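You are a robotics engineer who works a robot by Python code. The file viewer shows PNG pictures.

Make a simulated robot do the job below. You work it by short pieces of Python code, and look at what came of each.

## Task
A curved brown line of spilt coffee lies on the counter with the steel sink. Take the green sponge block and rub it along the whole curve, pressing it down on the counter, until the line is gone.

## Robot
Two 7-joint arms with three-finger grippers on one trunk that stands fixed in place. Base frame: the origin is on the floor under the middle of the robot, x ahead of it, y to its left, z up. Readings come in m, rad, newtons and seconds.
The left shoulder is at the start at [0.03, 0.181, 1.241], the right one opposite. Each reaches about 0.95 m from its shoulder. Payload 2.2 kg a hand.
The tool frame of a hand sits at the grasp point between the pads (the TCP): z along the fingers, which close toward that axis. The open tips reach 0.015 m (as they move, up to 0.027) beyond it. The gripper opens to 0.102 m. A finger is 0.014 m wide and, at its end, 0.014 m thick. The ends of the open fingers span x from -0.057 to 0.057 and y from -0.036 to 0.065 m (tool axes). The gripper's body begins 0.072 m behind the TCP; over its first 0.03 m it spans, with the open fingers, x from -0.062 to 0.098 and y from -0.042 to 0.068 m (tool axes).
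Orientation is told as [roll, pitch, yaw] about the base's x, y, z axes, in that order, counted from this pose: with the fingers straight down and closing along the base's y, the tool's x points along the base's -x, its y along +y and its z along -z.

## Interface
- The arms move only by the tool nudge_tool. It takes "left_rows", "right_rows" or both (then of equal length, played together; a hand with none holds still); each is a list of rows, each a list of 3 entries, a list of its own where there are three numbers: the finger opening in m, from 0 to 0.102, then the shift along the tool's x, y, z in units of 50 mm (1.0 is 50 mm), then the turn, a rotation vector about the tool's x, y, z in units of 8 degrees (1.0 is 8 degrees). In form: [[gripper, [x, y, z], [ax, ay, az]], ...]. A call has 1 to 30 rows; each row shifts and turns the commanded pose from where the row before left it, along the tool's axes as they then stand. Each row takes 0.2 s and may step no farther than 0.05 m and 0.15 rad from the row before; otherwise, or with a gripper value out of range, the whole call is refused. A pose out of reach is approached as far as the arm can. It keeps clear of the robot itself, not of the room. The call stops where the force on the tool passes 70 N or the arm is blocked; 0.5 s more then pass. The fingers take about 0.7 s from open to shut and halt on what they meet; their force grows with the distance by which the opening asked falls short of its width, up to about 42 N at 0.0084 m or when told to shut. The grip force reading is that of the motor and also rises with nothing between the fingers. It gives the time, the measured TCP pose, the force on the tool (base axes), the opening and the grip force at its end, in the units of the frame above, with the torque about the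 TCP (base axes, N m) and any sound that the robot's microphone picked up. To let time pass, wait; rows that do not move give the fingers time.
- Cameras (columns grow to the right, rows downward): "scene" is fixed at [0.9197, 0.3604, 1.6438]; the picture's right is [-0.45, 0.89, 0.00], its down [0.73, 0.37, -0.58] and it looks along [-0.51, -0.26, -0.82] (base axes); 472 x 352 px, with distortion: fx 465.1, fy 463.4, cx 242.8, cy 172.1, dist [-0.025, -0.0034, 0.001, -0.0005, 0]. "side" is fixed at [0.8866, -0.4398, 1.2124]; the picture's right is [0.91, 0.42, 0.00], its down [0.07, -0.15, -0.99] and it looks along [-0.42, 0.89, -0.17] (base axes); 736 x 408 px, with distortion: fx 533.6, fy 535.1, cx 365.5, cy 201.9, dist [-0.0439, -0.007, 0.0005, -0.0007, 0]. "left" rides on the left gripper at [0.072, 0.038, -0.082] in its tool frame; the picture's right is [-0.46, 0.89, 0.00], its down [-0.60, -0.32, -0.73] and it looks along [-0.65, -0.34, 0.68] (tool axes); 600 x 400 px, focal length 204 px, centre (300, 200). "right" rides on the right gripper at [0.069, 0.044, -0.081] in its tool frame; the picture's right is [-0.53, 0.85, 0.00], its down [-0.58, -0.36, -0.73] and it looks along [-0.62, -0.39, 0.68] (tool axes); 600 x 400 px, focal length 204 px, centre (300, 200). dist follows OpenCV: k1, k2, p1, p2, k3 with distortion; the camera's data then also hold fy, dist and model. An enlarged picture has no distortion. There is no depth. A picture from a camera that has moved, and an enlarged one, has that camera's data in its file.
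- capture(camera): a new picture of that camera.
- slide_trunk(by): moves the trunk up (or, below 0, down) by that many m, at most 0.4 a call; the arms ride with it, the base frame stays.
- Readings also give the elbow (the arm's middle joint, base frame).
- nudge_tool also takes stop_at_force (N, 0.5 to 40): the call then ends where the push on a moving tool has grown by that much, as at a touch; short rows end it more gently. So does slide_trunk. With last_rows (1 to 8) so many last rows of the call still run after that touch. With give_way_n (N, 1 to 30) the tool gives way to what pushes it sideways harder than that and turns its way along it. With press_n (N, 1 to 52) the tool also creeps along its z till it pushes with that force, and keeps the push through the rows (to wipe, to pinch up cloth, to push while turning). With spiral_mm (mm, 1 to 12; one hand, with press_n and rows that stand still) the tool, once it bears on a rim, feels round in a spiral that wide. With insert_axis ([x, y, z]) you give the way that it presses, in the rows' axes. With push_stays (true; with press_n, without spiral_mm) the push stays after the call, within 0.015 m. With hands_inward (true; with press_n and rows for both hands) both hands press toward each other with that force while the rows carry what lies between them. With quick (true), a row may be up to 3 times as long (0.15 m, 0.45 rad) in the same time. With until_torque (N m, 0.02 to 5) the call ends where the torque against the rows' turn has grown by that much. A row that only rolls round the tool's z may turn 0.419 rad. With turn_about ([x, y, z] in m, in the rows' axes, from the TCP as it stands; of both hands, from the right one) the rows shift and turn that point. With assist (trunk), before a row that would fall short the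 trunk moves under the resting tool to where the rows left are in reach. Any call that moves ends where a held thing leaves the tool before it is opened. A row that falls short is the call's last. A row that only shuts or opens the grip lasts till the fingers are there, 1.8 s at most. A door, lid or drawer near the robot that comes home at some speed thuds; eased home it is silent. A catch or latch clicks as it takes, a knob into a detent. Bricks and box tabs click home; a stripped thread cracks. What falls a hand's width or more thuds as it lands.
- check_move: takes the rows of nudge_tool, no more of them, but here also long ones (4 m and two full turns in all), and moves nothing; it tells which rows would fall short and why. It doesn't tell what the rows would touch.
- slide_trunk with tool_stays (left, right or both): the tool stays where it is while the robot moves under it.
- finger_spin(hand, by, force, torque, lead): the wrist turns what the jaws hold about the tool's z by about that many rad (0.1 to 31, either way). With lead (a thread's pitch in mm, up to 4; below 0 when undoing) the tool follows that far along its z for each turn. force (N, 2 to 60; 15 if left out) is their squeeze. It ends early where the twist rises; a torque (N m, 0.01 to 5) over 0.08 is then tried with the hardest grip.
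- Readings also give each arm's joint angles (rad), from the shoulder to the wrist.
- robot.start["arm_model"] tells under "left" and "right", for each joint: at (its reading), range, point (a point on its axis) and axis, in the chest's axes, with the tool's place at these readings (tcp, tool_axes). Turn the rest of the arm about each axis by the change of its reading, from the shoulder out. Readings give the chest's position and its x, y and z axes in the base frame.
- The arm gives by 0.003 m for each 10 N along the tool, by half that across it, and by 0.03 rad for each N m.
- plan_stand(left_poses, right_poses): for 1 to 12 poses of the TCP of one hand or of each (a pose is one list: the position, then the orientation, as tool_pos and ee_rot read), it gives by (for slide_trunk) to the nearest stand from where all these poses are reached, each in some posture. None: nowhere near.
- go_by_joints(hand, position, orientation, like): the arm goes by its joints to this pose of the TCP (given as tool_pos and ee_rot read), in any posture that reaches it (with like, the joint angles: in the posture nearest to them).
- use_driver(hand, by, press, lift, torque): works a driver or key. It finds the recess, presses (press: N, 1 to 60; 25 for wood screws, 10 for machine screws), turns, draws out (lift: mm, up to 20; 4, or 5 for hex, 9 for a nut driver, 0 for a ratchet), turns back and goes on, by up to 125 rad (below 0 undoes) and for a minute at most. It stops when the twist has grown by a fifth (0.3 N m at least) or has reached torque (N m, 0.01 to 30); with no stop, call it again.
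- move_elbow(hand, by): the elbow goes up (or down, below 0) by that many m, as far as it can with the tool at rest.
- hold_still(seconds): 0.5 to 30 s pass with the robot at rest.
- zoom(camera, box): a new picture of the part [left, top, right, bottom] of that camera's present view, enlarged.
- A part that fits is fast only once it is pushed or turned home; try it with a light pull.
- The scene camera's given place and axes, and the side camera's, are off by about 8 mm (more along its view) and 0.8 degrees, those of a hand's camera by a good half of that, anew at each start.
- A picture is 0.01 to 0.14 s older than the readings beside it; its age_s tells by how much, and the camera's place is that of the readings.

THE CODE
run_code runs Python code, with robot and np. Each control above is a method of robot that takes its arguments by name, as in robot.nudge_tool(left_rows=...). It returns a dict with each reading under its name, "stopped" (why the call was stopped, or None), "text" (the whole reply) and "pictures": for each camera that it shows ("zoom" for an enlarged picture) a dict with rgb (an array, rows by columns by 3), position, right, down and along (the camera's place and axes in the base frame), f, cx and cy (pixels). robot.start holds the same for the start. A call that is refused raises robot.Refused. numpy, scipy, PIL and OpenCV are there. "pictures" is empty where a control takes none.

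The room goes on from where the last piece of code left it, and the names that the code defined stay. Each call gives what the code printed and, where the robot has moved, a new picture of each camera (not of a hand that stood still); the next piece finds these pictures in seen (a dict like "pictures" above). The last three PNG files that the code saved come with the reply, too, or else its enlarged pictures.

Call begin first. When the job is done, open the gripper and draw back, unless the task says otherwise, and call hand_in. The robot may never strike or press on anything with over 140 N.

Request:
begin()

```text
The code runs in /workdir/runs/start0.
clock: 0.0
left_tool_pos: [0.5327, 0.3722, 1.1603]
left_ee_rot: [-0.002, 0.003, 0.0]
left_contact_force: [-0.5, -0.9, 0.2]
left_ft_torque: [-0.01, -0.01, 0.01]
left_grip_width: 0.1001
left_grasp_force: 0.0
left_joint angles: [0.248, 0.389, 0.059, 1.58, -0.391, 1.058, -0.063]
left_elbow: [0.211, 0.3331, 1.529]
right_tool_pos: [0.5707, -0.0424, 1.201]
right_ee_rot: [0.001, 0.002, 0.0]
right_contact_force: [-0.2, 0.7, 0.4]
right_ft_torque: [0.04, 0.02, 0.02]
right_grip_width: 0.0997
right_grasp_force: 0.0
right_joint angles: [-0.347, 0.602, 0.079, 1.422, -0.356, 1.182, 0.506]
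right_elbow: [0.2661, -0.1976, 1.533]
trunk travel left (down, up): [-0.325, 0.215]
chest position: [0.0038, 0.0011, 1.2389]
chest axes: [[1.0, 0.0002, -0.0034], [-0.0002, 1.0, -0.0011], [0.0034, 0.0011, 1.0]]
at 0 s; pictures: scene, right, left, side
```

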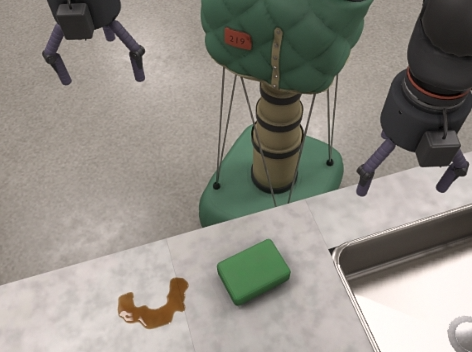

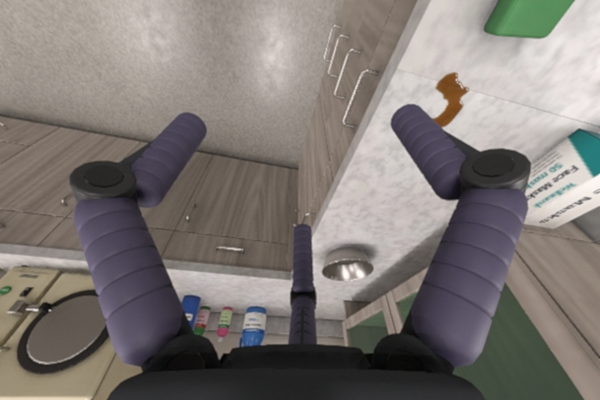

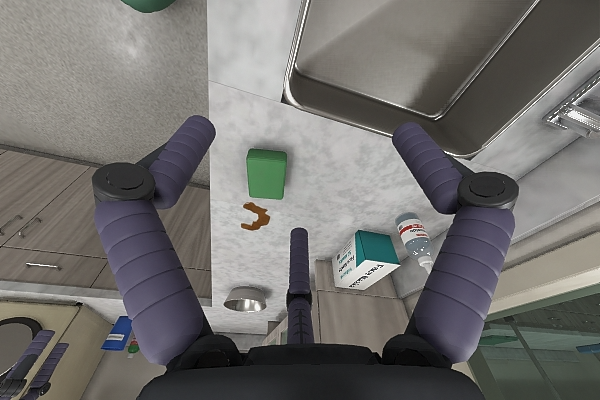

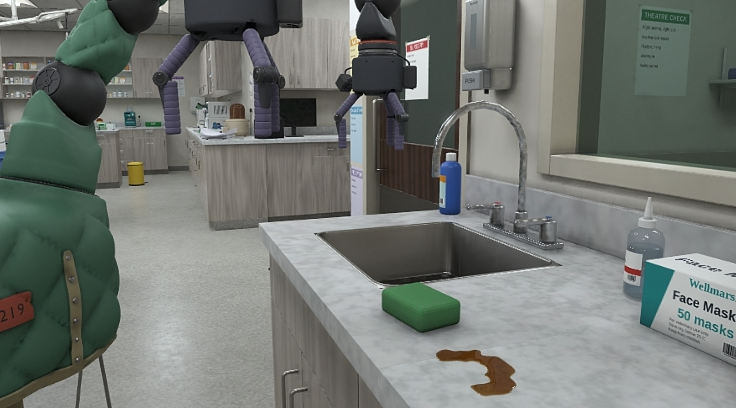

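```python
import json
print(robot.start.keys())
for k,v in robot.start['pictures'].items():
    print(k,{a:(b if a!='rgb' else b.shape) for a,b in v.items()})
print(robot.start['arm_model'])
z1=robot.zoom(camera='scene',box=[100,220,320,350])
z2=robot.zoom(camera='side',box=[360,260,560,408])
z3=robot.zoom(camera='left',box=[210,130,330,250])
for z in (z1,z2,z3):
    print({a:(b if a!='rgb' else b.shape) for a,b in z['pictures']['zoom'].items()})
```

```text
dict_keys(['stopped', 'text', 'clock', 'left_tool_pos', 'left_ee_rot', 'left_contact_force', 'left_ft_torque', 'left_grip_width', 'left_grasp_force', 'left_joint angles', 'left_elbow', 'right_tool_pos', 'right_ee_rot', 'right_contact_force', 'right_ft_torque', 'right_grip_width', 'right_grasp_force', 'right_joint angles', 'right_elbow', 'trunk travel left (down, up)', 'chest position', 'chest axes', 'pictures', 'arm_model'])
scene {'position': array([0.9197, 0.3604, 1.6438]), 'right': array([-0.4516,  0.8922,  0.    ]), 'down': array([ 0.7293,  0.3691, -0.5761]), 'along': array([-0.514 , -0.2602, -0.8174]), 'f': 465.1, 'cx': 242.8, 'cy': 172.1, 'fy': 463.4, 'dist': array([-0.025 , -0.0034,  0.001 , -0.0005,  0.    ]), 'model': 'radial', 'age_s': 0.094, 'rgb': (352, 472, 3)}
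right {'position': array([0.5019, 0.0019, 1.2812]), 'right': array([ 0.5347,  0.845 , -0.0011]), 'down': array([ 0.5779, -0.3647,  0.7301]), 'along': array([ 0.6165, -0.391 , -0.6834]), 'f': 204.3, 'cx': 300.0, 'cy': 200.0, 'age_s': 0.03, 'rgb': (400, 600, 3)}
left {'position': array([0.4595, 0.4109, 1.2414]), 'right': array([ 0.4659,  0.8848, -0.0011]), 'down': array([ 0.6053, -0.3178,  0.7298]), 'along': array([ 0.6454, -0.3407, -0.6836]), 'f': 204.3, 'cx': 300.0, 'cy': 200.0, 'age_s': 0.024, 'rgb': (400, 600, 3)}
side {'position': array([ 0.8866, -0.4398,  1.2124]), 'right': array([0.9064, 0.4224, 0.    ]), 'down': array([ 0.0721, -0.1546, -0.9853]), 'along': array([-0.4162,  0.8931, -0.1706]), 'f': 533.6, 'cx': 365.5, 'cy': 201.9, 'fy': 535.1, 'dist': array([-0.0439, -0.007 ,  0.0005, -0.0007,  0.    ]), 'model': 'radial', 'age_s': 0.056, 'rgb': (408, 736, 3)}
{'left': {'at': [0.24766, 0.38851, 0.05986, 1.579, -0.39095, 1.05697, -0.0637], 'range': [[-2.25147, 2.25147], [-1.46608, 2.05949], [-0.45379, 1.65806], [0.03491, 2.56563], [-2.86234, 2.86234], [-2.00713, 2.00713], [-3.00197, 3.00197]], 'point': [[0.0264, 0.1226, -0.1558], [0.0258, 0.1799, 0.0016], [0.0941, 0.2555, 0.1587], [0.2055, 0.3341, 0.2925], [0.3181, 0.3559, 0.2694], [0.523, 0.3691, 0.155], [0.5233, 0.3691, 0.085]], 'axis': [[-0.0032, 0.3419, 0.9397], [-0.2441, 0.911, -0.3323], [-0.2441, 0.911, -0.3323], [-0.2441, 0.911, -0.3323], [-0.8718, -0.0561, 0.4866], [-0.0638, 0.998, 0.0007], [-0.0056, -0.0011, 1.0]], 'slides': [False, False, False, False, False, False, False], 'tcp': [0.5242, 0.3693, -0.0735], 'tool_axes': [[-1.0, -0.0002, -0.0056], [-0.0002, 1.0, 0.0011], [0.0056, 0.0011, -1.0]]}, 'right': {'at': [-0.34662, 0.60144, 0.07924, 1.42297, -0.35605, 1.18229, 0.50597], 'range': [[-2.25147, 2.25147],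 [-1.46608, 2.05949], [-0.45379, 1.65806], [0.03491, 2.56563], [-2.86234, 2.86234], [-2.00713, 2.00713], [-3.00197, 3.00197]], 'point': [[0.0264, -0.125, -0.156], [0.0258, -0.1826, 0.0012], [0.1249, -0.2019, 0.1589], [0.2631, -0.1967, 0.2907], [0.3708, -0.1521, 0.2825], [0.5615, -0.0464, 0.1947], [0.5619, -0.0463, 0.1247]], 'axis': [[0.0032, 0.3439, -0.939], [-0.3409, 0.8831, 0.3223], [-0.3409, 0.8831, 0.3223], [-0.3409, 0.8831, 0.3223], [0.8114, 0.4495, -0.3736], [-0.485, 0.8745, -0.0011], [0.0055, 0.0018, -1.0]], 'slides': [False, False, False, False, False, False, False], 'tcp': [0.5628, -0.046, -0.0338], 'tool_axes': [[-1.0, -0.0003, -0.0055], [-0.0003, 1.0, 0.0018], [0.0055, 0.0018, -1.0]]}}
{'position': array([0.9197, 0.3604, 1.6438]), 'right': array([-0.4516,  0.8922,  0.    ]), 'down': array([ 0.7293,  0.3691, -0.5761]), 'along': array([-0.514 , -0.2602, -0.8174]), 'f': 993.1, 'cx': 306.4, 'cy': -39.6, 'age_s': 0.094, 'rgb': (351, 472, 3)}
{'position': array([ 0.8866, -0.4398,  1.2124]), 'right': array([0.9064, 0.4224, 0.    ]), 'down': array([ 0.0721, -0.1546, -0.9853]), 'along': array([-0.4162,  0.8931, -0.1706]), 'f': 1454.0, 'cx': 106.5, 'cy': -157.9, 'age_s': 0.056, 'rgb': (410, 736, 3)}
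{'position': array([0.4595, 0.4109, 1.2414]), 'right': array([ 0.4659,  0.8848, -0.0011]), 'down': array([ 0.6053, -0.3178,  0.7298]), 'along': array([ 0.6454, -0.3407, -0.6836]), 'f': 681.1, 'cx': 400.0, 'cy': 233.3, 'age_s': 0.024, 'rgb': (400, 600, 3)}
at 0 s; pictures: 002_zoom.png, 003_zoom.png, 004_zoom.png
```

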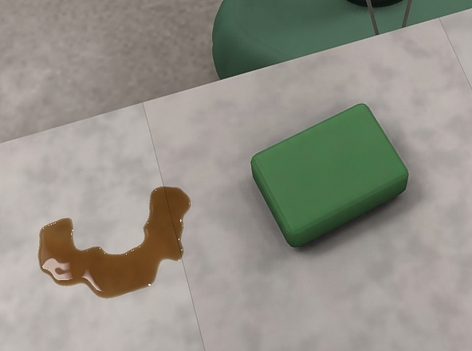

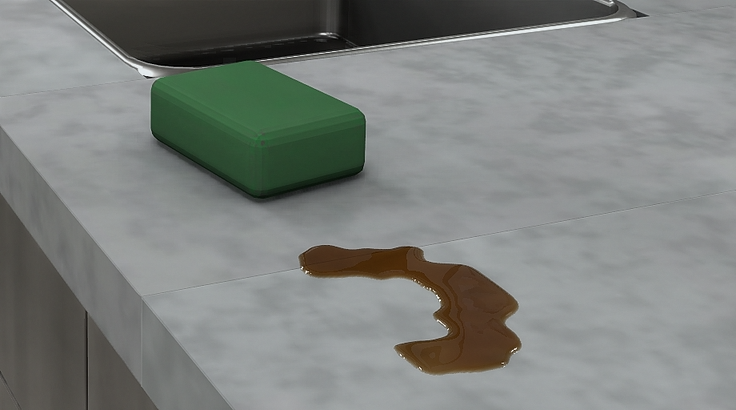

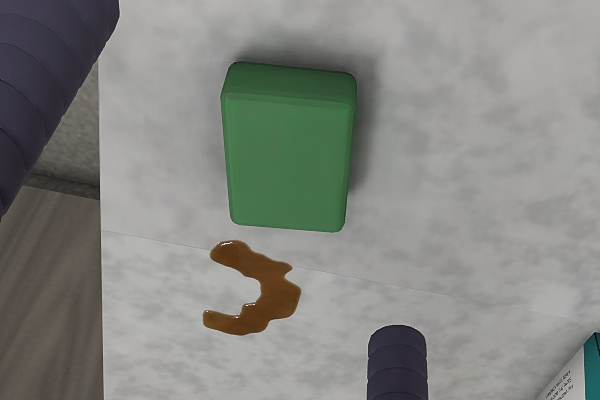

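```python
import cv2
from PIL import Image
from scipy.spatial.transform import Rotation as Rot
np.set_printoptions(precision=4,suppress=True)
Z1,Z2,Z3=[z['pictures']['zoom'] for z in (z1,z2,z3)]
def ray(c,u,v):
    x=(u-c['cx'])/c['f']; y=(v-c['cy'])/c.get('fy',c['f'])
    if 'dist' in c and c['dist'] is not None:
        K=np.array([[c['f'],0,c['cx']],[0,c.get('fy',c['f']),c['cy']],[0,0,1]])
        x,y=cv2.undistortPoints(np.array([[[u,v]]],float),K,np.array(c['dist'],float))[0,0]
    d=np.array(c['along'])+x*np.array(c['right'])+y*np.array(c['down'])
    return np.array(c['position']),d/np.linalg.norm(d)
def tri(obs):
    A=np.zeros((3,3));b=np.zeros(3);R=[]
    for c,u,v in obs:
        o,d=ray(c,u,v);M=np.eye(3)-np.outer(d,d);A+=M;b+=M@o;R.append((o,M))
    p=np.linalg.solve(A,b)
    return p,np.array([np.linalg.norm(M@(p-o)) for o,M in R])
def onz(c,u,v,z):
    o,d=ray(c,u,v);return o+d*(z-o[2])/d[2]
def proj(c,p):
    q=np.array(p)-c['position'];w=q@c['along']
    return np.array([c['cx']+c['f']*(q@c['right'])/w,c['cy']+c.get('fy',c['f'])*(q@c['down'])/w])
print('seam/edge',tri([(Z1,144,101),(Z2,143,296),(Z3,102,231)]))
print('spill tip',tri([(Z1,70,219),(Z2,396,346),(Z3,205,311)]))
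print('spill notch',tri([(Z1,181,259),(Z2,420,249),(Z3,291,267)]))
# sponge top corners
print('A',tri([(Z1,252,158),(Z2,262,142),(Z3,232,224)]))
print('B',tri([(Z1,294,236),(Z2,364,116),(Z3,343,231)]))
print('C',tri([(Z1,408,174),(Z2,251,62),(Z3,354,102)]))
print('D',tri([(Z1,364,103),(Z2,153,82),(Z3,223,94)]))
```

```text
seam/edge (array([0.658 , 0.0786, 0.9265]), array([0.0067, 0.0054, 0.0028]))
spill tip (array([0.7637, 0.0807, 0.9257]), array([0.0047, 0.0045, 0.0012]))
spill notch (array([0.7521, 0.1695, 0.9251]), array([0.0048, 0.0049, 0.0016]))
A (array([0.6718, 0.1861, 0.9572]), array([0.0054, 0.0055, 0.0021]))
B (array([0.7084, 0.2408, 0.9565]), array([0.0039, 0.0035, 0.0018]))
C (array([0.6297, 0.2948, 0.9571]), array([0.004 , 0.0036, 0.0013]))
D (array([0.5935, 0.2411, 0.9583]), array([0.0051, 0.0046, 0.0024]))
at 0 s; pictures: none, as the robot has not moved
```

```python
def ortho(c,z,x0=0.55,x1=0.85,y0=0.0,y1=0.33,res=0.0005):
    xs=np.arange(x1,x0,-res); ys=np.arange(y1,y0,-res)
    X,Y=np.meshgrid(xs,ys,indexing='ij')
    Q=np.stack([X,Y,np.full_like(X,z)],-1)-c['position']
    w=Q@c['along']; a=(Q@c['right'])/w; b=(Q@c['down'])/w
    if c.get('dist') is not None:
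        k1,k2,p1,p2,k3=c['dist'];r2=a*a+b*b;s=1+k1*r2+k2*r2**2+k3*r2**3
        a,b=a*s+2*p1*a*b+p2*(r2+2*a*a), b*s+p1*(r2+2*b*b)+2*p2*a*b
    U=c['cx']+c['f']*a;V=c['cy']+c.get('fy',c['f'])*b
    im=cv2.remap(np.ascontiguousarray(c['rgb']),U.astype(np.float32),V.astype(np.float32),cv2.INTER_LINEAR)
    return im,X,Y
def grid(im,x0=0.55,x1=0.85,y0=0.0,y1=0.33,res=0.0005,step=0.05):
    im=im.copy()
    for x in np.arange(np.ceil(x0/step)*step,x1,step):
        r=int(round((x1-x)/res));cv2.line(im,(0,r),(im.shape[1],r),(0,0,255),1);cv2.putText(im,'%.2f'%x,(2,r-2),0,0.4,(255,0,0),1)
    for y in np.arange(np.ceil(y0/step)*step,y1,step):
        r=int(round((y1-y)/res));cv2.line(im,(r,0),(r,im.shape[0]),(0,0,255),1);cv2.putText(im,'%.2f'%y,(r+2,12),0,0.4,(255,0,0),1)
    return im
ims=[]
for c in (Z1,Z2,Z3):
    im,X,Y=ortho(c,0.9255)
    hsv=cv2.cvtColor(im,cv2.COLOR_RGB2HSV)
    m=(hsv[...,0]<25)&(hsv[...,1]>110)&(hsv[...,2]>40)
    print(X[m].min(),X[m].max(),Y[m].min(),Y[m].max(),X[m].mean(),Y[m].mean())
    ims.append(grid(im))
Image.fromarray(np.hstack(ims)).save('o.png')
for x in (0.70,0.73,0.75,0.77,0.79):
    for yaw in (0.0,):
        try:
            print(x,robot.plan_stand(left_poses=[[x,0.11,0.955,0,0,yaw]])['text'])
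        except Exception as e: print(x,e)
```

```text
0.7020000000000163 0.8020000000000053 0.06699999999999978 0.16849999999999987 0.7593206242591961 0.12700039510075053
0.7120000000000152 0.8110000000000043 0.06449999999999978 0.16549999999999987 0.7707201678551233 0.12225525336025729
0.7090000000000155 0.8065000000000048 0.06699999999999978 0.16749999999999987 0.7670195907000932 0.1249321935107828
0.7 by: 0.0
0.73 by: None
0.75 by: None
0.77 by: None
0.79 by: None
at 0 s; pictures: scene, side, o.png
```

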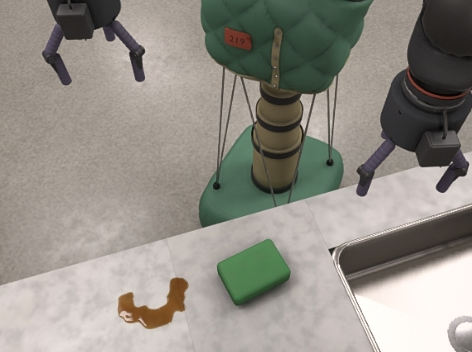

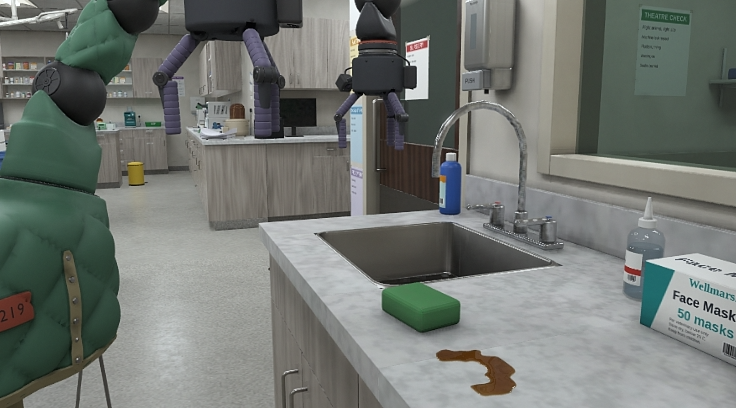

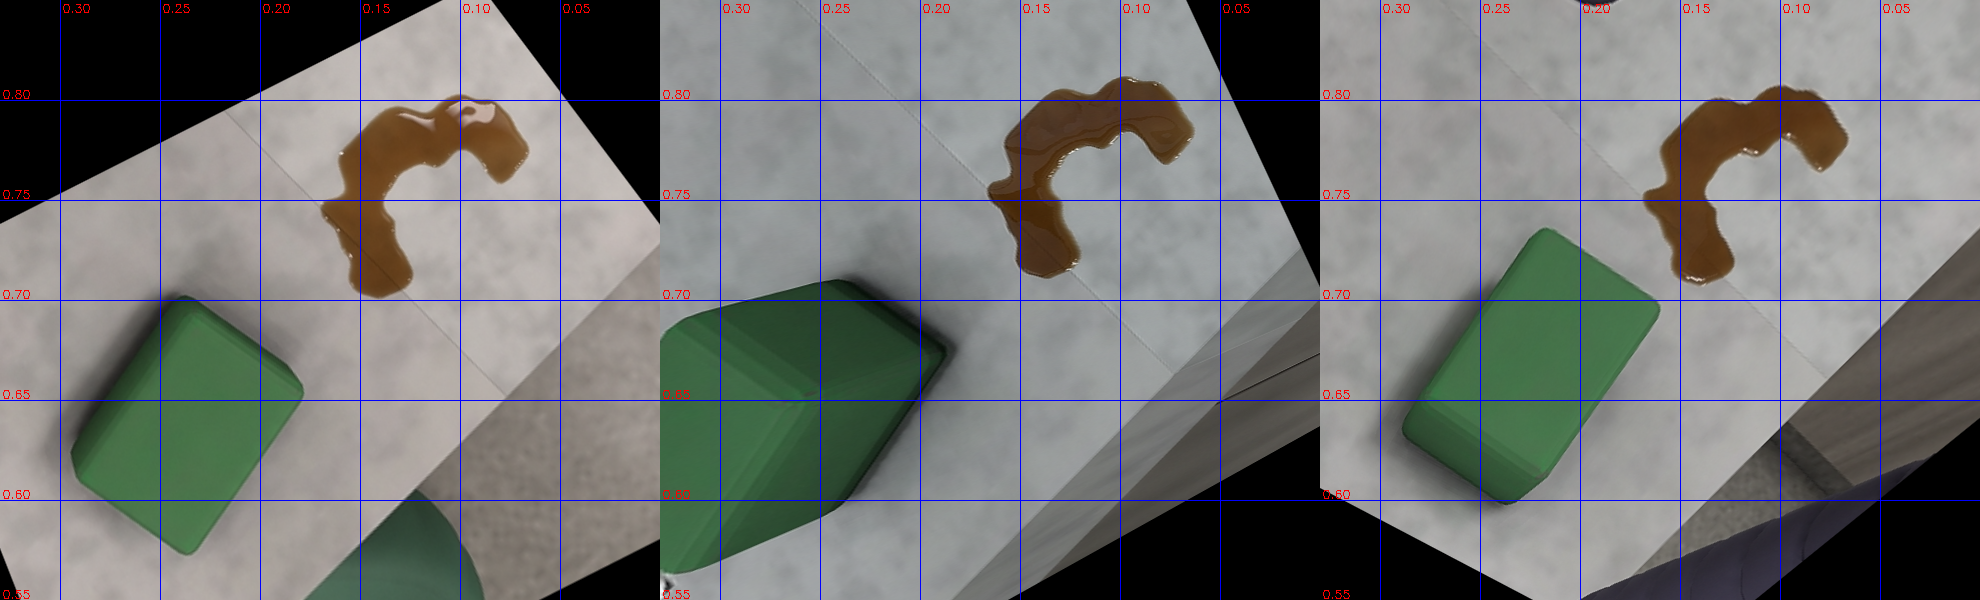

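```python
R0=np.diag([-1.,1,-1])
def Rof(rpy): return Rot.from_euler('xyz',rpy).as_matrix()@R0
def rpyof(R): return Rot.from_matrix(R@R0.T).as_euler('xyz')
def Rtilt(psi,th):
    psi,th=np.radians([psi,th]); f=np.array([np.cos(psi),np.sin(psi),0]); l=np.cross([0,0,1],f)
    return Rot.from_rotvec(-th*l).as_matrix()@Rot.from_euler('z',psi+np.radians(30)).as_matrix()@R0
S=dict(robot.start)
def upd(r):
    global S
    S.update({k:v for k,v in r.items() if k!='pictures'}); return r
def pose(h='left'): return np.array(S[h+'_tool_pos']),Rof(S[h+'_ee_rot'])
def mkrows(p0,Ra,way,g,step=0.03,astep=0.1):
    rows=[];p=np.array(p0,float);R=Ra.copy()
    for p1,R1 in way:
        p1=np.array(p1,float);rv=Rot.from_matrix(R.T@R1).as_rotvec()
        n=max(1,int(np.ceil(max(np.linalg.norm(p1-p)/step,np.linalg.norm(rv)/astep)-1e-9)))
        d=(p1-p)/n
        for i in range(n):
            rows.append([float(g),(R.T@d/0.05).tolist(),(rv/n/np.radians(8)).tolist()])
            R=R@Rot.from_rotvec(rv/n).as_matrix()
        p=p1
    return rows
def show(r,h='left'):
    print('stop',r.get('stopped'),'| t',r.get('clock'),'pos',r.get(h+'_tool_pos'),'rot',r.get(h+'_ee_rot'),'F',r.get(h+'_contact_force'),'T',r.get(h+'_ft_torque'),'w',r.get(h+'_grip_width'),'gf',r.get(h+'_grasp_force'))
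def go(p1,R1,g,h='left',step=0.03,astep=0.1,**kw):
    p,R=pose(h); rows=mkrows(p,R,[(p1,R1)],g,step,astep)
    r=upd(robot.nudge_tool(**{h+'_rows':rows},**kw)); show(r,h); return r
for psi in (-35,-20,-10):
    for P in ([0.64,0.247,0.96],[0.79,0.10,0.96],[0.80,0.10,0.96],[0.81,0.10,0.96],[0.79,0.07,0.96],[0.79,0.10,1.02]):
        print(psi,P,robot.plan_stand(left_poses=[P+rpyof(Rtilt(psi,23)).tolist()])['text'])
p,R=pose()
rows=mkrows(p,R,[([0.62,0.262,1.07],Rtilt(-35,23))],0.102)
print(len(rows),robot.check_move(left_rows=rows)['text'])
sc=robot.start['pictures']['scene']
for uv in ((333,250),(375,350),(472,205),(0,285),(472,152)): print(uv,onz(sc,*uv,0.9255))
```

```text
-35 [0.64, 0.247, 0.96] by: 0.0
-35 [0.79, 0.1, 0.96] by: -0.1
-35 [0.8, 0.1, 0.96] by: None
-35 [0.81, 0.1, 0.96] by: None
-35 [0.79, 0.07, 0.96] by: None
-35 [0.79, 0.1, 1.02] by: 0.0
-20 [0.64, 0.247, 0.96] by: 0.0
-20 [0.79, 0.1, 0.96] by: 0.0
-20 [0.8, 0.1, 0.96] by: -0.1
-20 [0.81, 0.1, 0.96] by: None
-20 [0.79, 0.07, 0.96] by: 0.0
-20 [0.79, 0.1, 1.02] by: 0.0
-10 [0.64, 0.247, 0.96] by: 0.0
-10 [0.79, 0.1, 0.96] by: 0.0
-10 [0.8, 0.1, 0.96] by: 0.0
-10 [0.81, 0.1, 0.96] by: None
-10 [0.79, 0.07, 0.96] by: 0.0
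-10 [0.79, 0.1, 1.02] by: 0.0
6 every row is in reach
(333, 250) [0.5434 0.341  0.9255]
(375, 350) [0.6697 0.4553 0.9255]
(472, 205) [0.3455 0.5352 0.9255]
(0, 285) [ 0.8465 -0.1184  0.9255]
(472, 152) [0.2212 0.5114 0.9255]
at 0 s; pictures: scene, side
```

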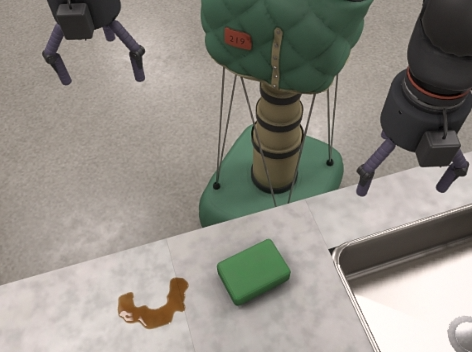

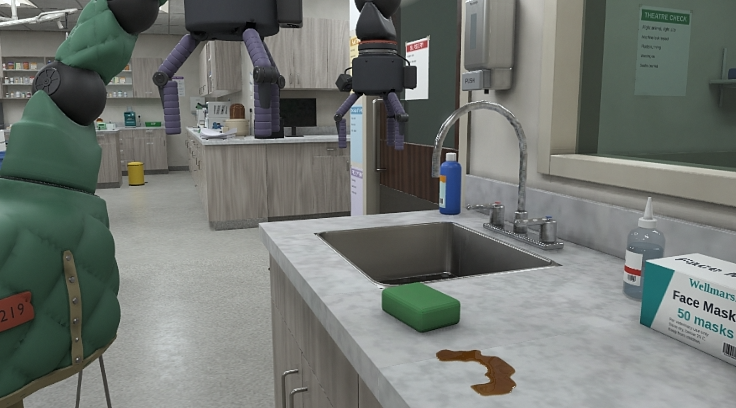

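```python
r=go([0.61,0.269,1.07],Rtilt(-35,24),0.102,step=0.02,astep=0.06)
print(r['text'])
L1=robot.capture(camera='left')['pictures']['left']
zz=robot.zoom(camera='left',box=[200,20,400,200])
ZL1=zz['pictures']['zoom']
```

```text
stop None | t 3.1 pos [0.6082, 0.2677, 1.0724] rot [-0.216, -0.361, -0.047] F [0.5, -0.5, -0.5] T [0.04, -0.03, -0.02] w 0.1001 gf 0.1
clock: 3.1
left_tool_pos: [0.6082, 0.2677, 1.0724]
left_ee_rot: [-0.216, -0.361, -0.047]
left_contact_force: [0.5, -0.5, -0.5]
left_ft_torque: [0.04, -0.03, -0.02]
left_grip_width: 0.1001
left_grasp_force: 0.1
left_joint angles: [0.225, 0.463, 0.192, 1.651, -0.04, 0.476, -0.34]
left_elbow: [0.2534, 0.3312, 1.5]
right_tool_pos: [0.5706, -0.0424, 1.201]
right_ee_rot: [-0.001, 0.002, 0.0]
right_contact_force: [0.1, -0.5, 0.7]
right_ft_torque: [0.03, -0.02, 0.02]
right_grip_width: 0.0997
right_grasp_force: 0.1
right_joint angles: [-0.347, 0.602, 0.08, 1.422, -0.356, 1.183, 0.506]
right_elbow: [0.2678, -0.1957, 1.5285]
left joints allow a turn about the tool's z of: [2.618, -3.316]
trunk travel left (down, up): [-0.325, 0.215]
chest position: [0.0038, 0.0008, 1.2389]
chest axes: [[1.0, 0.0, -0.0034], [0.0, 1.0, -0.0009], [0.0034, 0.0009, 1.0]]
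at 3 s; pictures: scene, left, side, 033_zoom.png
```

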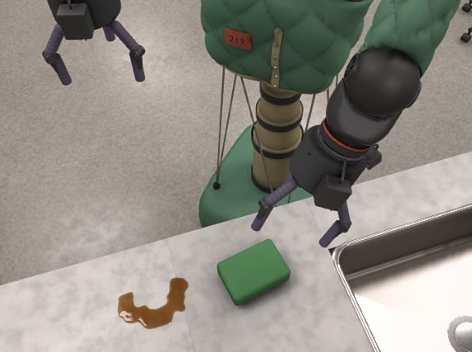

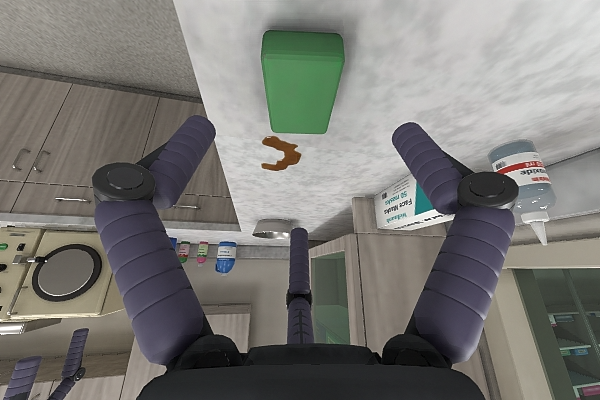

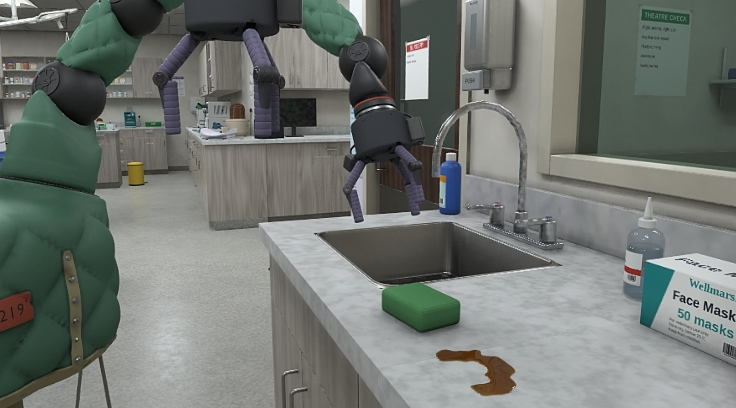

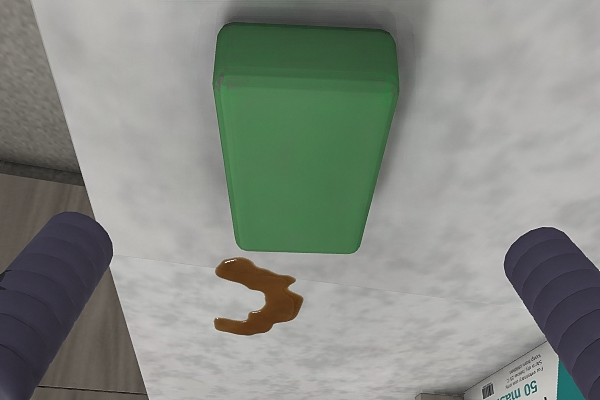

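```python
from scipy.optimize import least_squares
def gmask(c):
    hsv=cv2.cvtColor(np.ascontiguousarray(c['rgb']),cv2.COLOR_RGB2HSV)
    m=((hsv[...,0]>48)&(hsv[...,0]<75)&(hsv[...,1]>70)&(hsv[...,2]>20)).astype(np.uint8)
    n,lab,st,_=cv2.connectedComponentsWithStats(m);k=1+np.argmax(st[1:,4]);return lab==k
ang=np.linspace(0,2*np.pi,48,endpoint=False);DD=np.stack([np.cos(ang),np.sin(ang)],1)
def supp(c):
    v,u=np.nonzero(gmask(c));return (np.stack([u,v],1)@DD.T).max(0)+0.5
sph=np.random.default_rng(0).normal(size=(400,3));sph/=np.linalg.norm(sph,axis=1)[:,None]
def boxpts(x,y,zb,psi,a,b,h,rr):
    C=np.array([[i*(a/2-rr),j*(b/2-rr),h/2+k*(h/2-rr)] for i in(-1,1) for j in(-1,1) for k in(-1,1)])
    P=(C[:,None]+rr*sph[None]).reshape(-1,3)
    return P@Rot.from_euler('z',psi).as_matrix().T+[x,y,zb]
def projN(c,P):
    q=P-c['position'];w=q@c['along'];return np.stack([c['cx']+c['f']*(q@c['right'])/w,c['cy']+c['f']*(q@c['down'])/w],1)
def fit(cams,x0,free,shift=()):
    sp=[supp(c) for c in cams];x0=np.array(x0,float)
    def res(v):
        x=x0.copy();x[free]=v[:len(free)];P=boxpts(*x);o=[];k=len(free)
        for i,(c,s) in enumerate(zip(cams,sp)):
            uv=projN(c,P)
            if i in shift: uv=uv+v[k:k+2]*1000;k+=2
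            o.append((uv@DD.T).max(0)-s)
        return np.concatenate(o)
    s=least_squares(res,np.r_[x0[free],np.zeros(2*len(shift))],x_scale=0.01,loss='soft_l1');x=x0.copy();x[free]=s.x[:len(free)]
    return x,np.sqrt(np.mean(s.fun**2)),s.x[len(free):]
x0=[0.651,0.241,0.9255,np.radians(-35),0.095,0.065,0.033,0.005]
print(fit([ZL1,Z3,Z2,Z1],x0,[0,1,2,3,4,5,6,7],shift=(2,3)))
print(fit([ZL1,Z3,Z2,Z1],x0,[0,1,3,4,5,6,7],shift=(1,2,3)))
print(tri([(ZL1,291,280),(Z3,291,267)]),tri([(ZL1,291,280),(Z3,291,267),(Z1,181,259),(Z2,420,249)]))
r=upd(robot.nudge_tool(left_rows=[[0.077,[0,0,0],[0,0,0]]]*3));show(r)
L2=robot.capture(camera='left')['pictures']['left']
p,R=pose()
zs=robot.zoom(camera='side',box=[320,130,460,240])['pictures']['zoom']
im=zs['rgb'].copy()
for a in (90,210,330):
    for z in (0.015,-0.02):
        q=p+R@np.array([0.0455*np.cos(np.radians(a)),0.0455*np.sin(np.radians(a)),z]);u=proj(zs,q);cv2.circle(im,(int(u[0]),int(u[1])),3,(255,0,0),-1)
Image.fromarray(im).save('a.png')
im=cv2.resize(L2['rgb'],None,fx=2,fy=2)
for a in (90,210,330):
    for z in (0.015,-0.02):
        q=p+R@np.array([0.0455*np.cos(np.radians(a)),0.0455*np.sin(np.radians(a)),z]);u=2*proj(L2,q);cv2.circle(im,(int(u[0]),int(u[1])),int(2*204*0.007/((q-L2['position'])@L2['along'])),(255,0,0),1)
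Image.fromarray(im).save('b.png')
```

```text
(array([ 0.6556,  0.2342,  0.9207, -0.6084,  0.1003,  0.0701,  0.0343,
        0.0073]), np.float64(0.7426607281564764), array([ 0.0008, -0.01  ,  0.0136, -0.0104]))
(array([ 0.6537,  0.235 ,  0.9255, -0.6095,  0.0992,  0.0682,  0.0315,
        0.0053]), np.float64(0.9402223707432362), array([ 0.0028, -0.0008,  0.0037, -0.0022,  0.0113, -0.0068]))
(array([0.7659, 0.155 , 0.9117]), array([0.0019, 0.0019])) (array([0.7515, 0.1679, 0.9252]), array([0.004 , 0.0011, 0.005 , 0.0056]))
stop None | t 4.3 pos [0.608, 0.2669, 1.0731] rot [-0.218, -0.361, -0.047] F [1.0, -0.1, -0.5] T [-0.01, 0.01, 0.03] w 0.075 gf 0.2
at 4 s; pictures: scene, left, side, a.png, b.png
```

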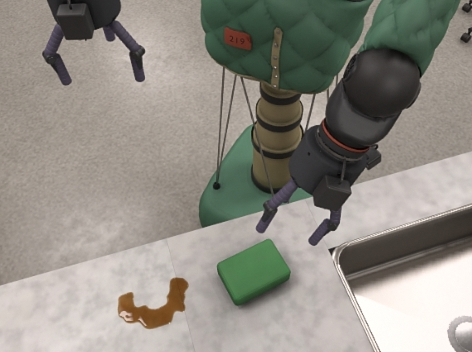

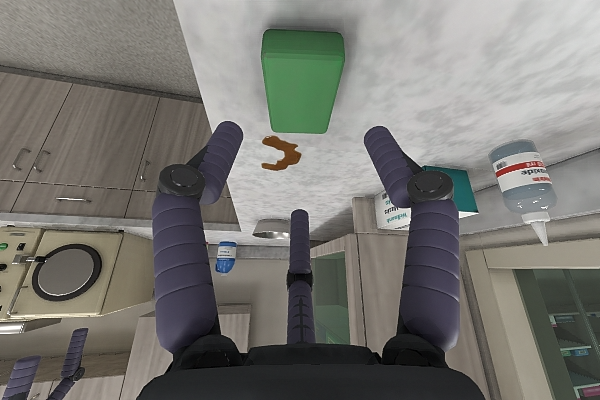

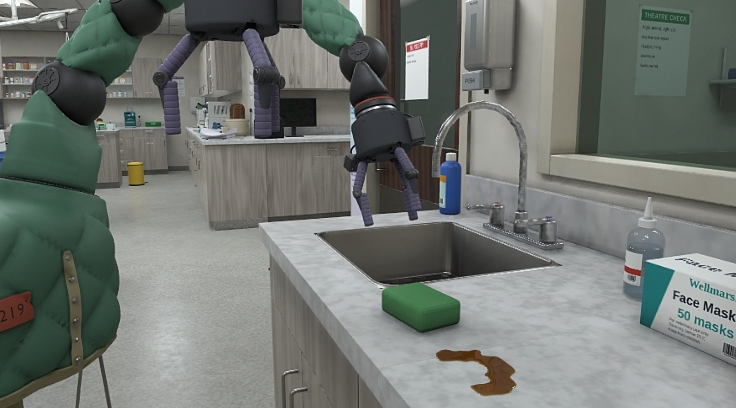

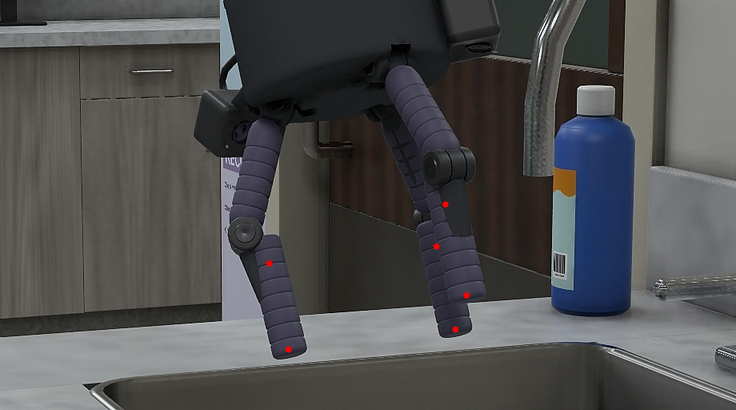

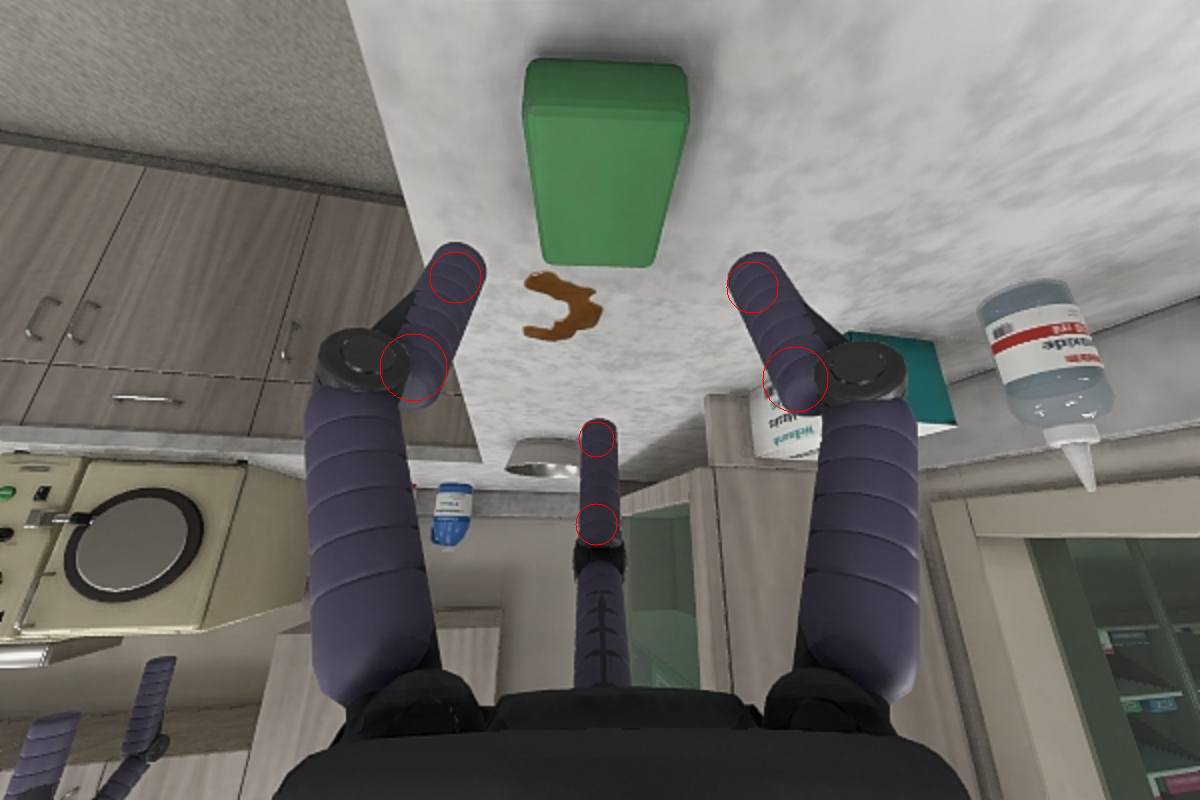

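```python
psi0=-34.9; TH=22
f0=np.array([np.cos(np.radians(psi0)),np.sin(np.radians(psi0)),0]); l0=np.cross([0,0,1],f0)
C0=np.array([0.655,0.2345,0])
RG=Rtilt(psi0,TH)
r=go(C0+0.008*f0+[0,0,1.03],RG,0.102,step=0.015)
r=go(C0+0.008*f0+[0,0,0.995],RG,0.102,step=0.01,stop_at_force=3)
ZL2=robot.zoom(camera='left',box=[170,20,440,200])['pictures']['zoom']
print(fit([ZL2,ZL1,Z3,Z2,Z1],x0,[0,1,2,3,4,5,6,7],shift=(2,3,4)))
zs=robot.zoom(camera='side',box=[340,220,520,350])['pictures']['zoom']
```

```text
stop None | t 6.0 pos [0.6636, 0.2301, 1.0289] rot [-0.202, -0.332, -0.052] F [0.1, -0.2, 0.4] T [0.01, -0.01, -0.02] w 0.0999 gf 0.1
stop None | t 7.9 pos [0.6592, 0.231, 0.9956] rot [-0.197, -0.326, -0.055] F [1.3, 0.6, -0.6] T [-0.01, -0.01, 0.01] w 0.0999 gf 0.0
(array([ 0.659 ,  0.2345,  0.9206, -0.6144,  0.0986,  0.0714,  0.0326,
        0.0064]), np.float64(5.859739608076923), array([-0.0027, -0.0029, -0.0055, -0.0125,  0.0151, -0.015 ]))
at 8 s; pictures: scene, left, side, 041_zoom.png, 042_zoom.png
```

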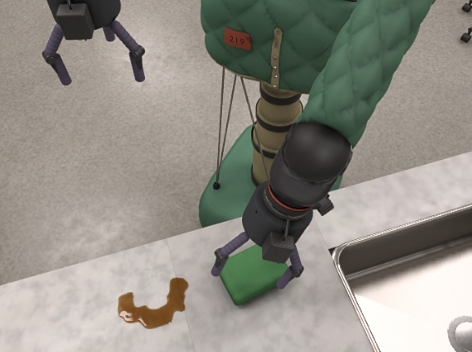

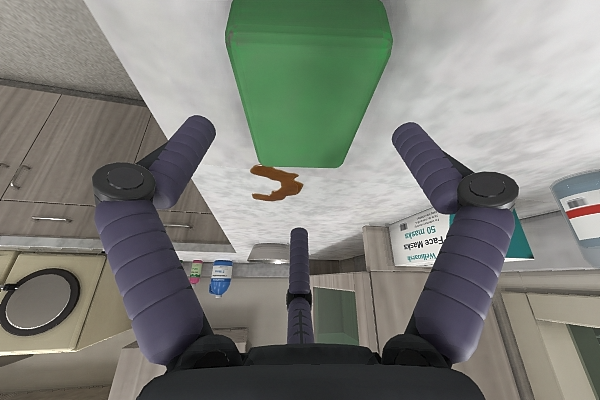

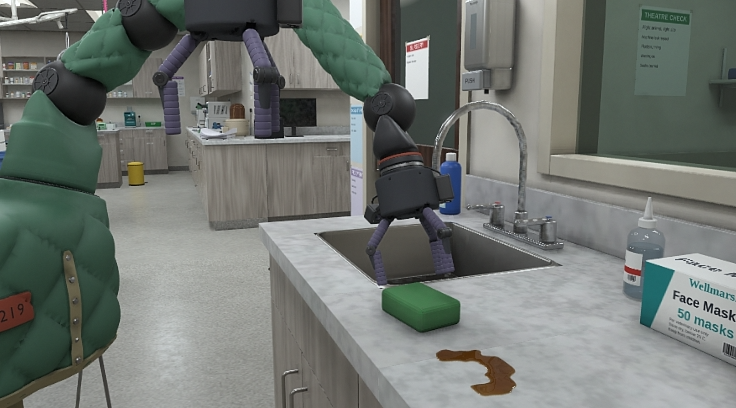

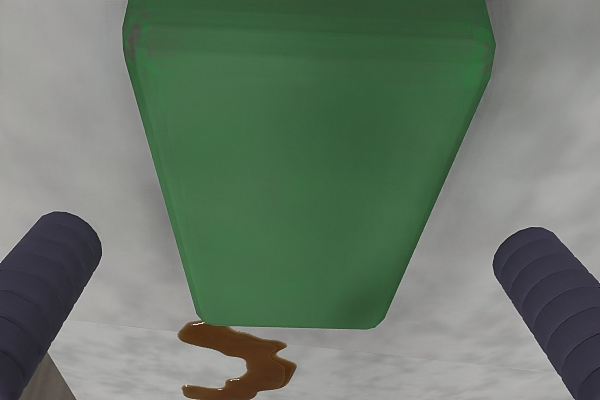

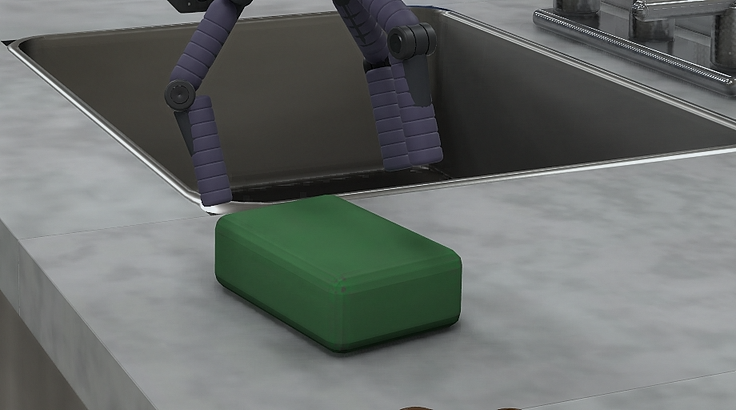

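```python
r=go(C0+0.018*f0+[0,0,0.972],RG,0.102,step=0.006,stop_at_force=3)
if not r['stopped']:
    r=go(C0+0.018*f0+[0,0,0.940],RG,0.102,step=0.0012,stop_at_force=3)
print(r['text'])
zs=robot.zoom(camera='side',box=[340,220,520,350])['pictures']['zoom']
zc=robot.zoom(camera='scene',box=[190,210,330,320])['pictures']['zoom']
```

```text
stop None | t 9.4 pos [0.6713, 0.2232, 0.972] rot [-0.201, -0.335, -0.055] F [-0.1, 0.6, -0.2] T [-0.01, 0.01, -0.01] w 0.0999 gf 0.0
stop stopped in row 23 (left hand): the force on the tool changed by as much as was asked; the commanded pose now lies on the row's line, as far along as the tool got | t 14.6 pos [0.6698, 0.226, 0.9466] rot [-0.197, -0.327, -0.047] F [-0.2, -1.0, 0.3] T [0.02, 0.01, 0.02] w 0.0999 gf 0.1
clock: 14.6
left_tool_pos: [0.6698, 0.226, 0.9466]
left_ee_rot: [-0.197, -0.327, -0.047]
left_contact_force: [-0.2, -1.0, 0.3]
left_ft_torque: [0.02, 0.01, 0.02]
left_grip_width: 0.0999
left_grasp_force: 0.1
left_joint angles: [0.195, 0.819, 0.225, 1.367, -0.148, 0.401, -0.206]
left_elbow: [0.3428, 0.3004, 1.3974]
right_tool_pos: [0.571, -0.0426, 1.2007]
right_ee_rot: [-0.001, 0.002, 0.0]
right_contact_force: [1.0, -0.1, 0.0]
right_ft_torque: [0.01, 0.01, -0.04]
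right_grip_width: 0.0997
right_grasp_force: 0.1
right_joint angles: [-0.347, 0.602, 0.08, 1.422, -0.356, 1.183, 0.508]
right_elbow: [0.2714, -0.1951, 1.5294]
left joints allow a turn about the tool's z of: [2.793, -3.142]
trunk travel left (down, up): [-0.325, 0.215]
chest position: [0.0053, 0.001, 1.2389]
chest axes: [[1.0, 0.0, -0.0038], [0.0, 1.0, -0.0008], [0.0038, 0.0008, 1.0]]
stopped in row 23 (left hand): the force on the tool changed by as much as was asked; the commanded pose now lies on the row's line, as far along as the tool got
at 15 s; pictures: scene, left, side, 046_zoom.png, 047_zoom.png
```

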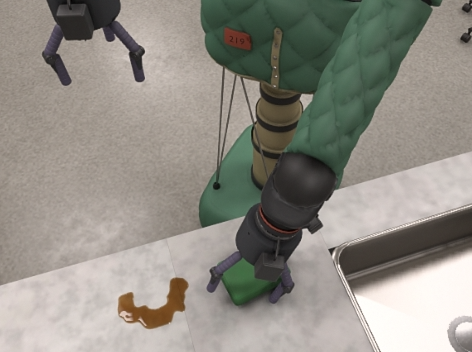

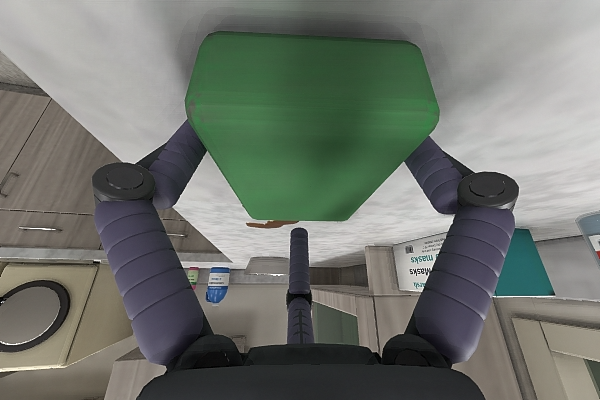

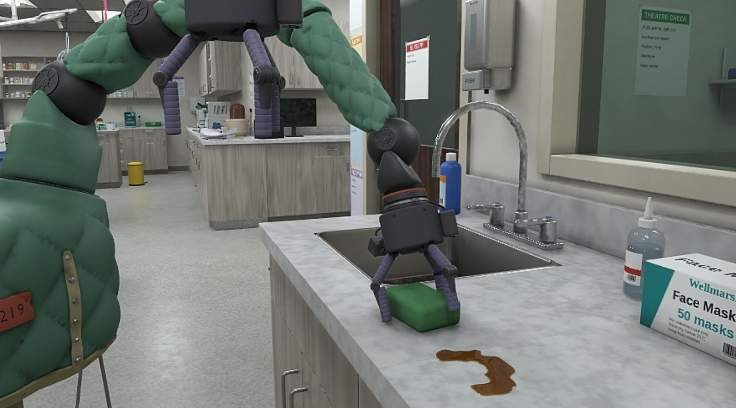

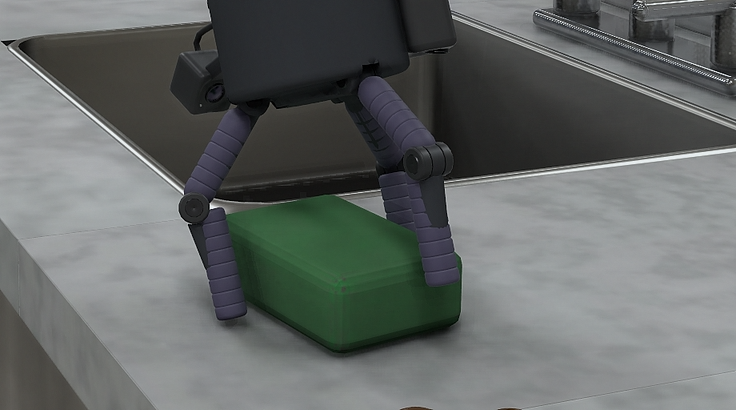

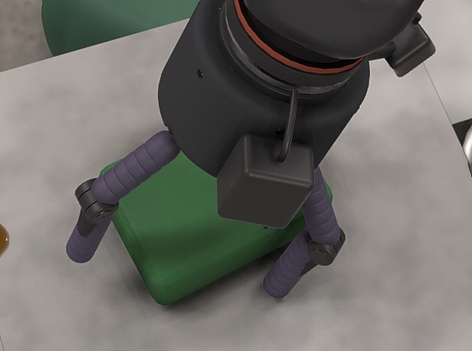

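```python
L3=robot.capture(camera='left')['pictures']['left']
x0=[0.655,0.2345,0.9195,np.radians(-35),0.1,0.07,0.034,0.006]
xf=fit([L3,ZL1,Z3,Z2,Z1],x0,[0,1,3,4,5,6,7],shift=(2,3,4));print(xf)
print(fit([L3,ZL1,Z3,Z2,Z1],x0,[0,1,2,3,4,5,6,7],shift=(2,3,4)))
print(fit([L3,ZL1,Z3,Z2,Z1],x0,[0,1,3,4,5,6,7],shift=(1,2,3,4)))
r=go(C0+0.018*f0+[0,0,0.959],RG,0.102,step=0.005)
r=go(C0+0.009*f0+[0,0,0.959],RG,0.102,step=0.004)
r=upd(robot.nudge_tool(left_rows=[[0.092,[0,0,0],[0,0,0]]]*3));show(r)
zs=robot.zoom(camera='side',box=[360,250,480,340])['pictures']['zoom']
zc=robot.zoom(camera='scene',box=[190,210,330,320])['pictures']['zoom']
```

```text
(array([ 0.6564,  0.2361,  0.9195, -0.6117,  0.1008,  0.071 ,  0.0354,
        0.0083]), np.float64(2.0900837039492792), array([-0.0023,  0.001 , -0.0018, -0.01  ,  0.0116, -0.0127]))
(array([ 0.6562,  0.2362,  0.9209, -0.6134,  0.1003,  0.0699,  0.0338,
        0.007 ]), np.float64(2.036200578070948), array([-0.0022,  0.0006, -0.0016, -0.0088,  0.0115, -0.0121]))
(array([ 0.6564,  0.2368,  0.9195, -0.6061,  0.1001,  0.0706,  0.0352,
        0.0079]), np.float64(0.5554225503265996), array([-0.0069,  0.0027, -0.0033,  0.0014, -0.0021, -0.0098,  0.0109,
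       -0.0131]))
stop None | t 15.7 pos [0.671, 0.2223, 0.9587] rot [-0.196, -0.333, -0.048] F [-0.3, -0.5, -0.7] T [0.01, 0.0, -0.01] w 0.0999 gf 0.1
stop None | t 16.7 pos [0.6611, 0.2303, 0.9603] rot [-0.197, -0.332, -0.057] F [0.0, 0.2, 0.1] T [0.0, -0.02, 0.01] w 0.0999 gf 0.1
stop None | t 17.9 pos [0.6613, 0.2307, 0.9603] rot [-0.199, -0.331, -0.056] F [-0.9, 0.2, -0.5] T [0.0, -0.04, 0.02] w 0.0897 gf 0.2
at 18 s; pictures: scene, left, side, 053_zoom.png, 054_zoom.png
```

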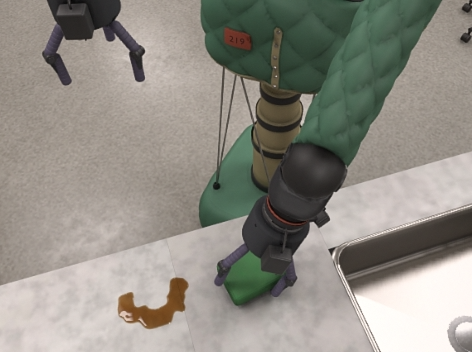

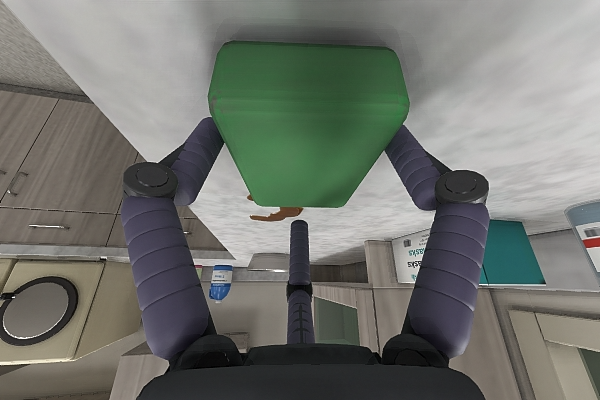

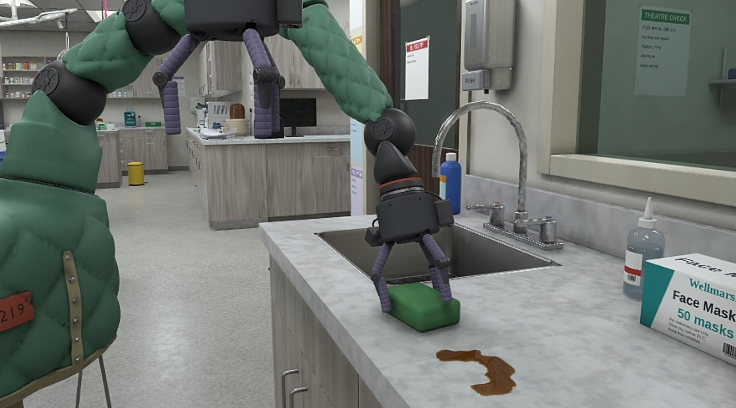

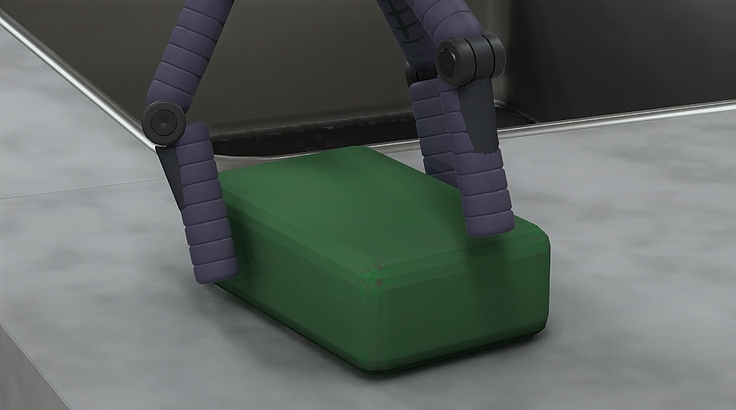

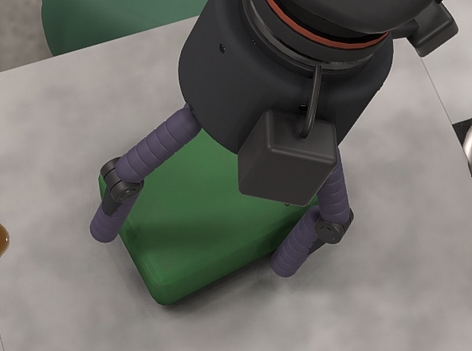

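```python
C0=np.array([0.6564,0.2365,0])
r=go(C0-0.007*f0+[0,0,0.9590],RG,0.092,step=0.004)
r=go(C0-0.007*f0+[0,0,0.9577],RG,0.092,step=0.001,stop_at_force=3)
zs=robot.zoom(camera='side',box=[360,250,480,340])['pictures']['zoom']
r=upd(robot.nudge_tool(left_rows=[[0.085,[0,0,0],[0,0,0]]]*3));show(r)
r=upd(robot.nudge_tool(left_rows=[[0.078,[0,0,0],[0,0,0]]]*3));show(r)
zs=robot.zoom(camera='side',box=[360,250,480,340])['pictures']['zoom']
zc=robot.zoom(camera='scene',box=[190,210,330,320])['pictures']['zoom']
```

```text
stop None | t 19.2 pos [0.6512, 0.2385, 0.9576] rot [-0.199, -0.331, -0.056] F [-0.1, -0.2, -0.3] T [0.03, 0.03, 0.0] w 0.0897 gf 0.0
stop None | t 20.1 pos [0.651, 0.2406, 0.9588] rot [-0.199, -0.328, -0.049] F [-0.9, 0.3, -0.5] T [-0.01, -0.01, -0.04] w 0.0897 gf 0.1
stop None | t 21.2 pos [0.651, 0.2425, 0.9587] rot [-0.201, -0.328, -0.047] F [0.1, 0.1, -0.2] T [-0.04, 0.0, 0.0] w 0.0827 gf 0.1
stop None | t 22.2 pos [0.6509, 0.2413, 0.9591] rot [-0.203, -0.327, -0.047] F [-0.5, 0.2, 1.5] T [-0.05, -0.03, 0.03] w 0.0764 gf 1.8
at 22 s; pictures: scene, left, side, 058_zoom.png, 061_zoom.png, 062_zoom.png
```

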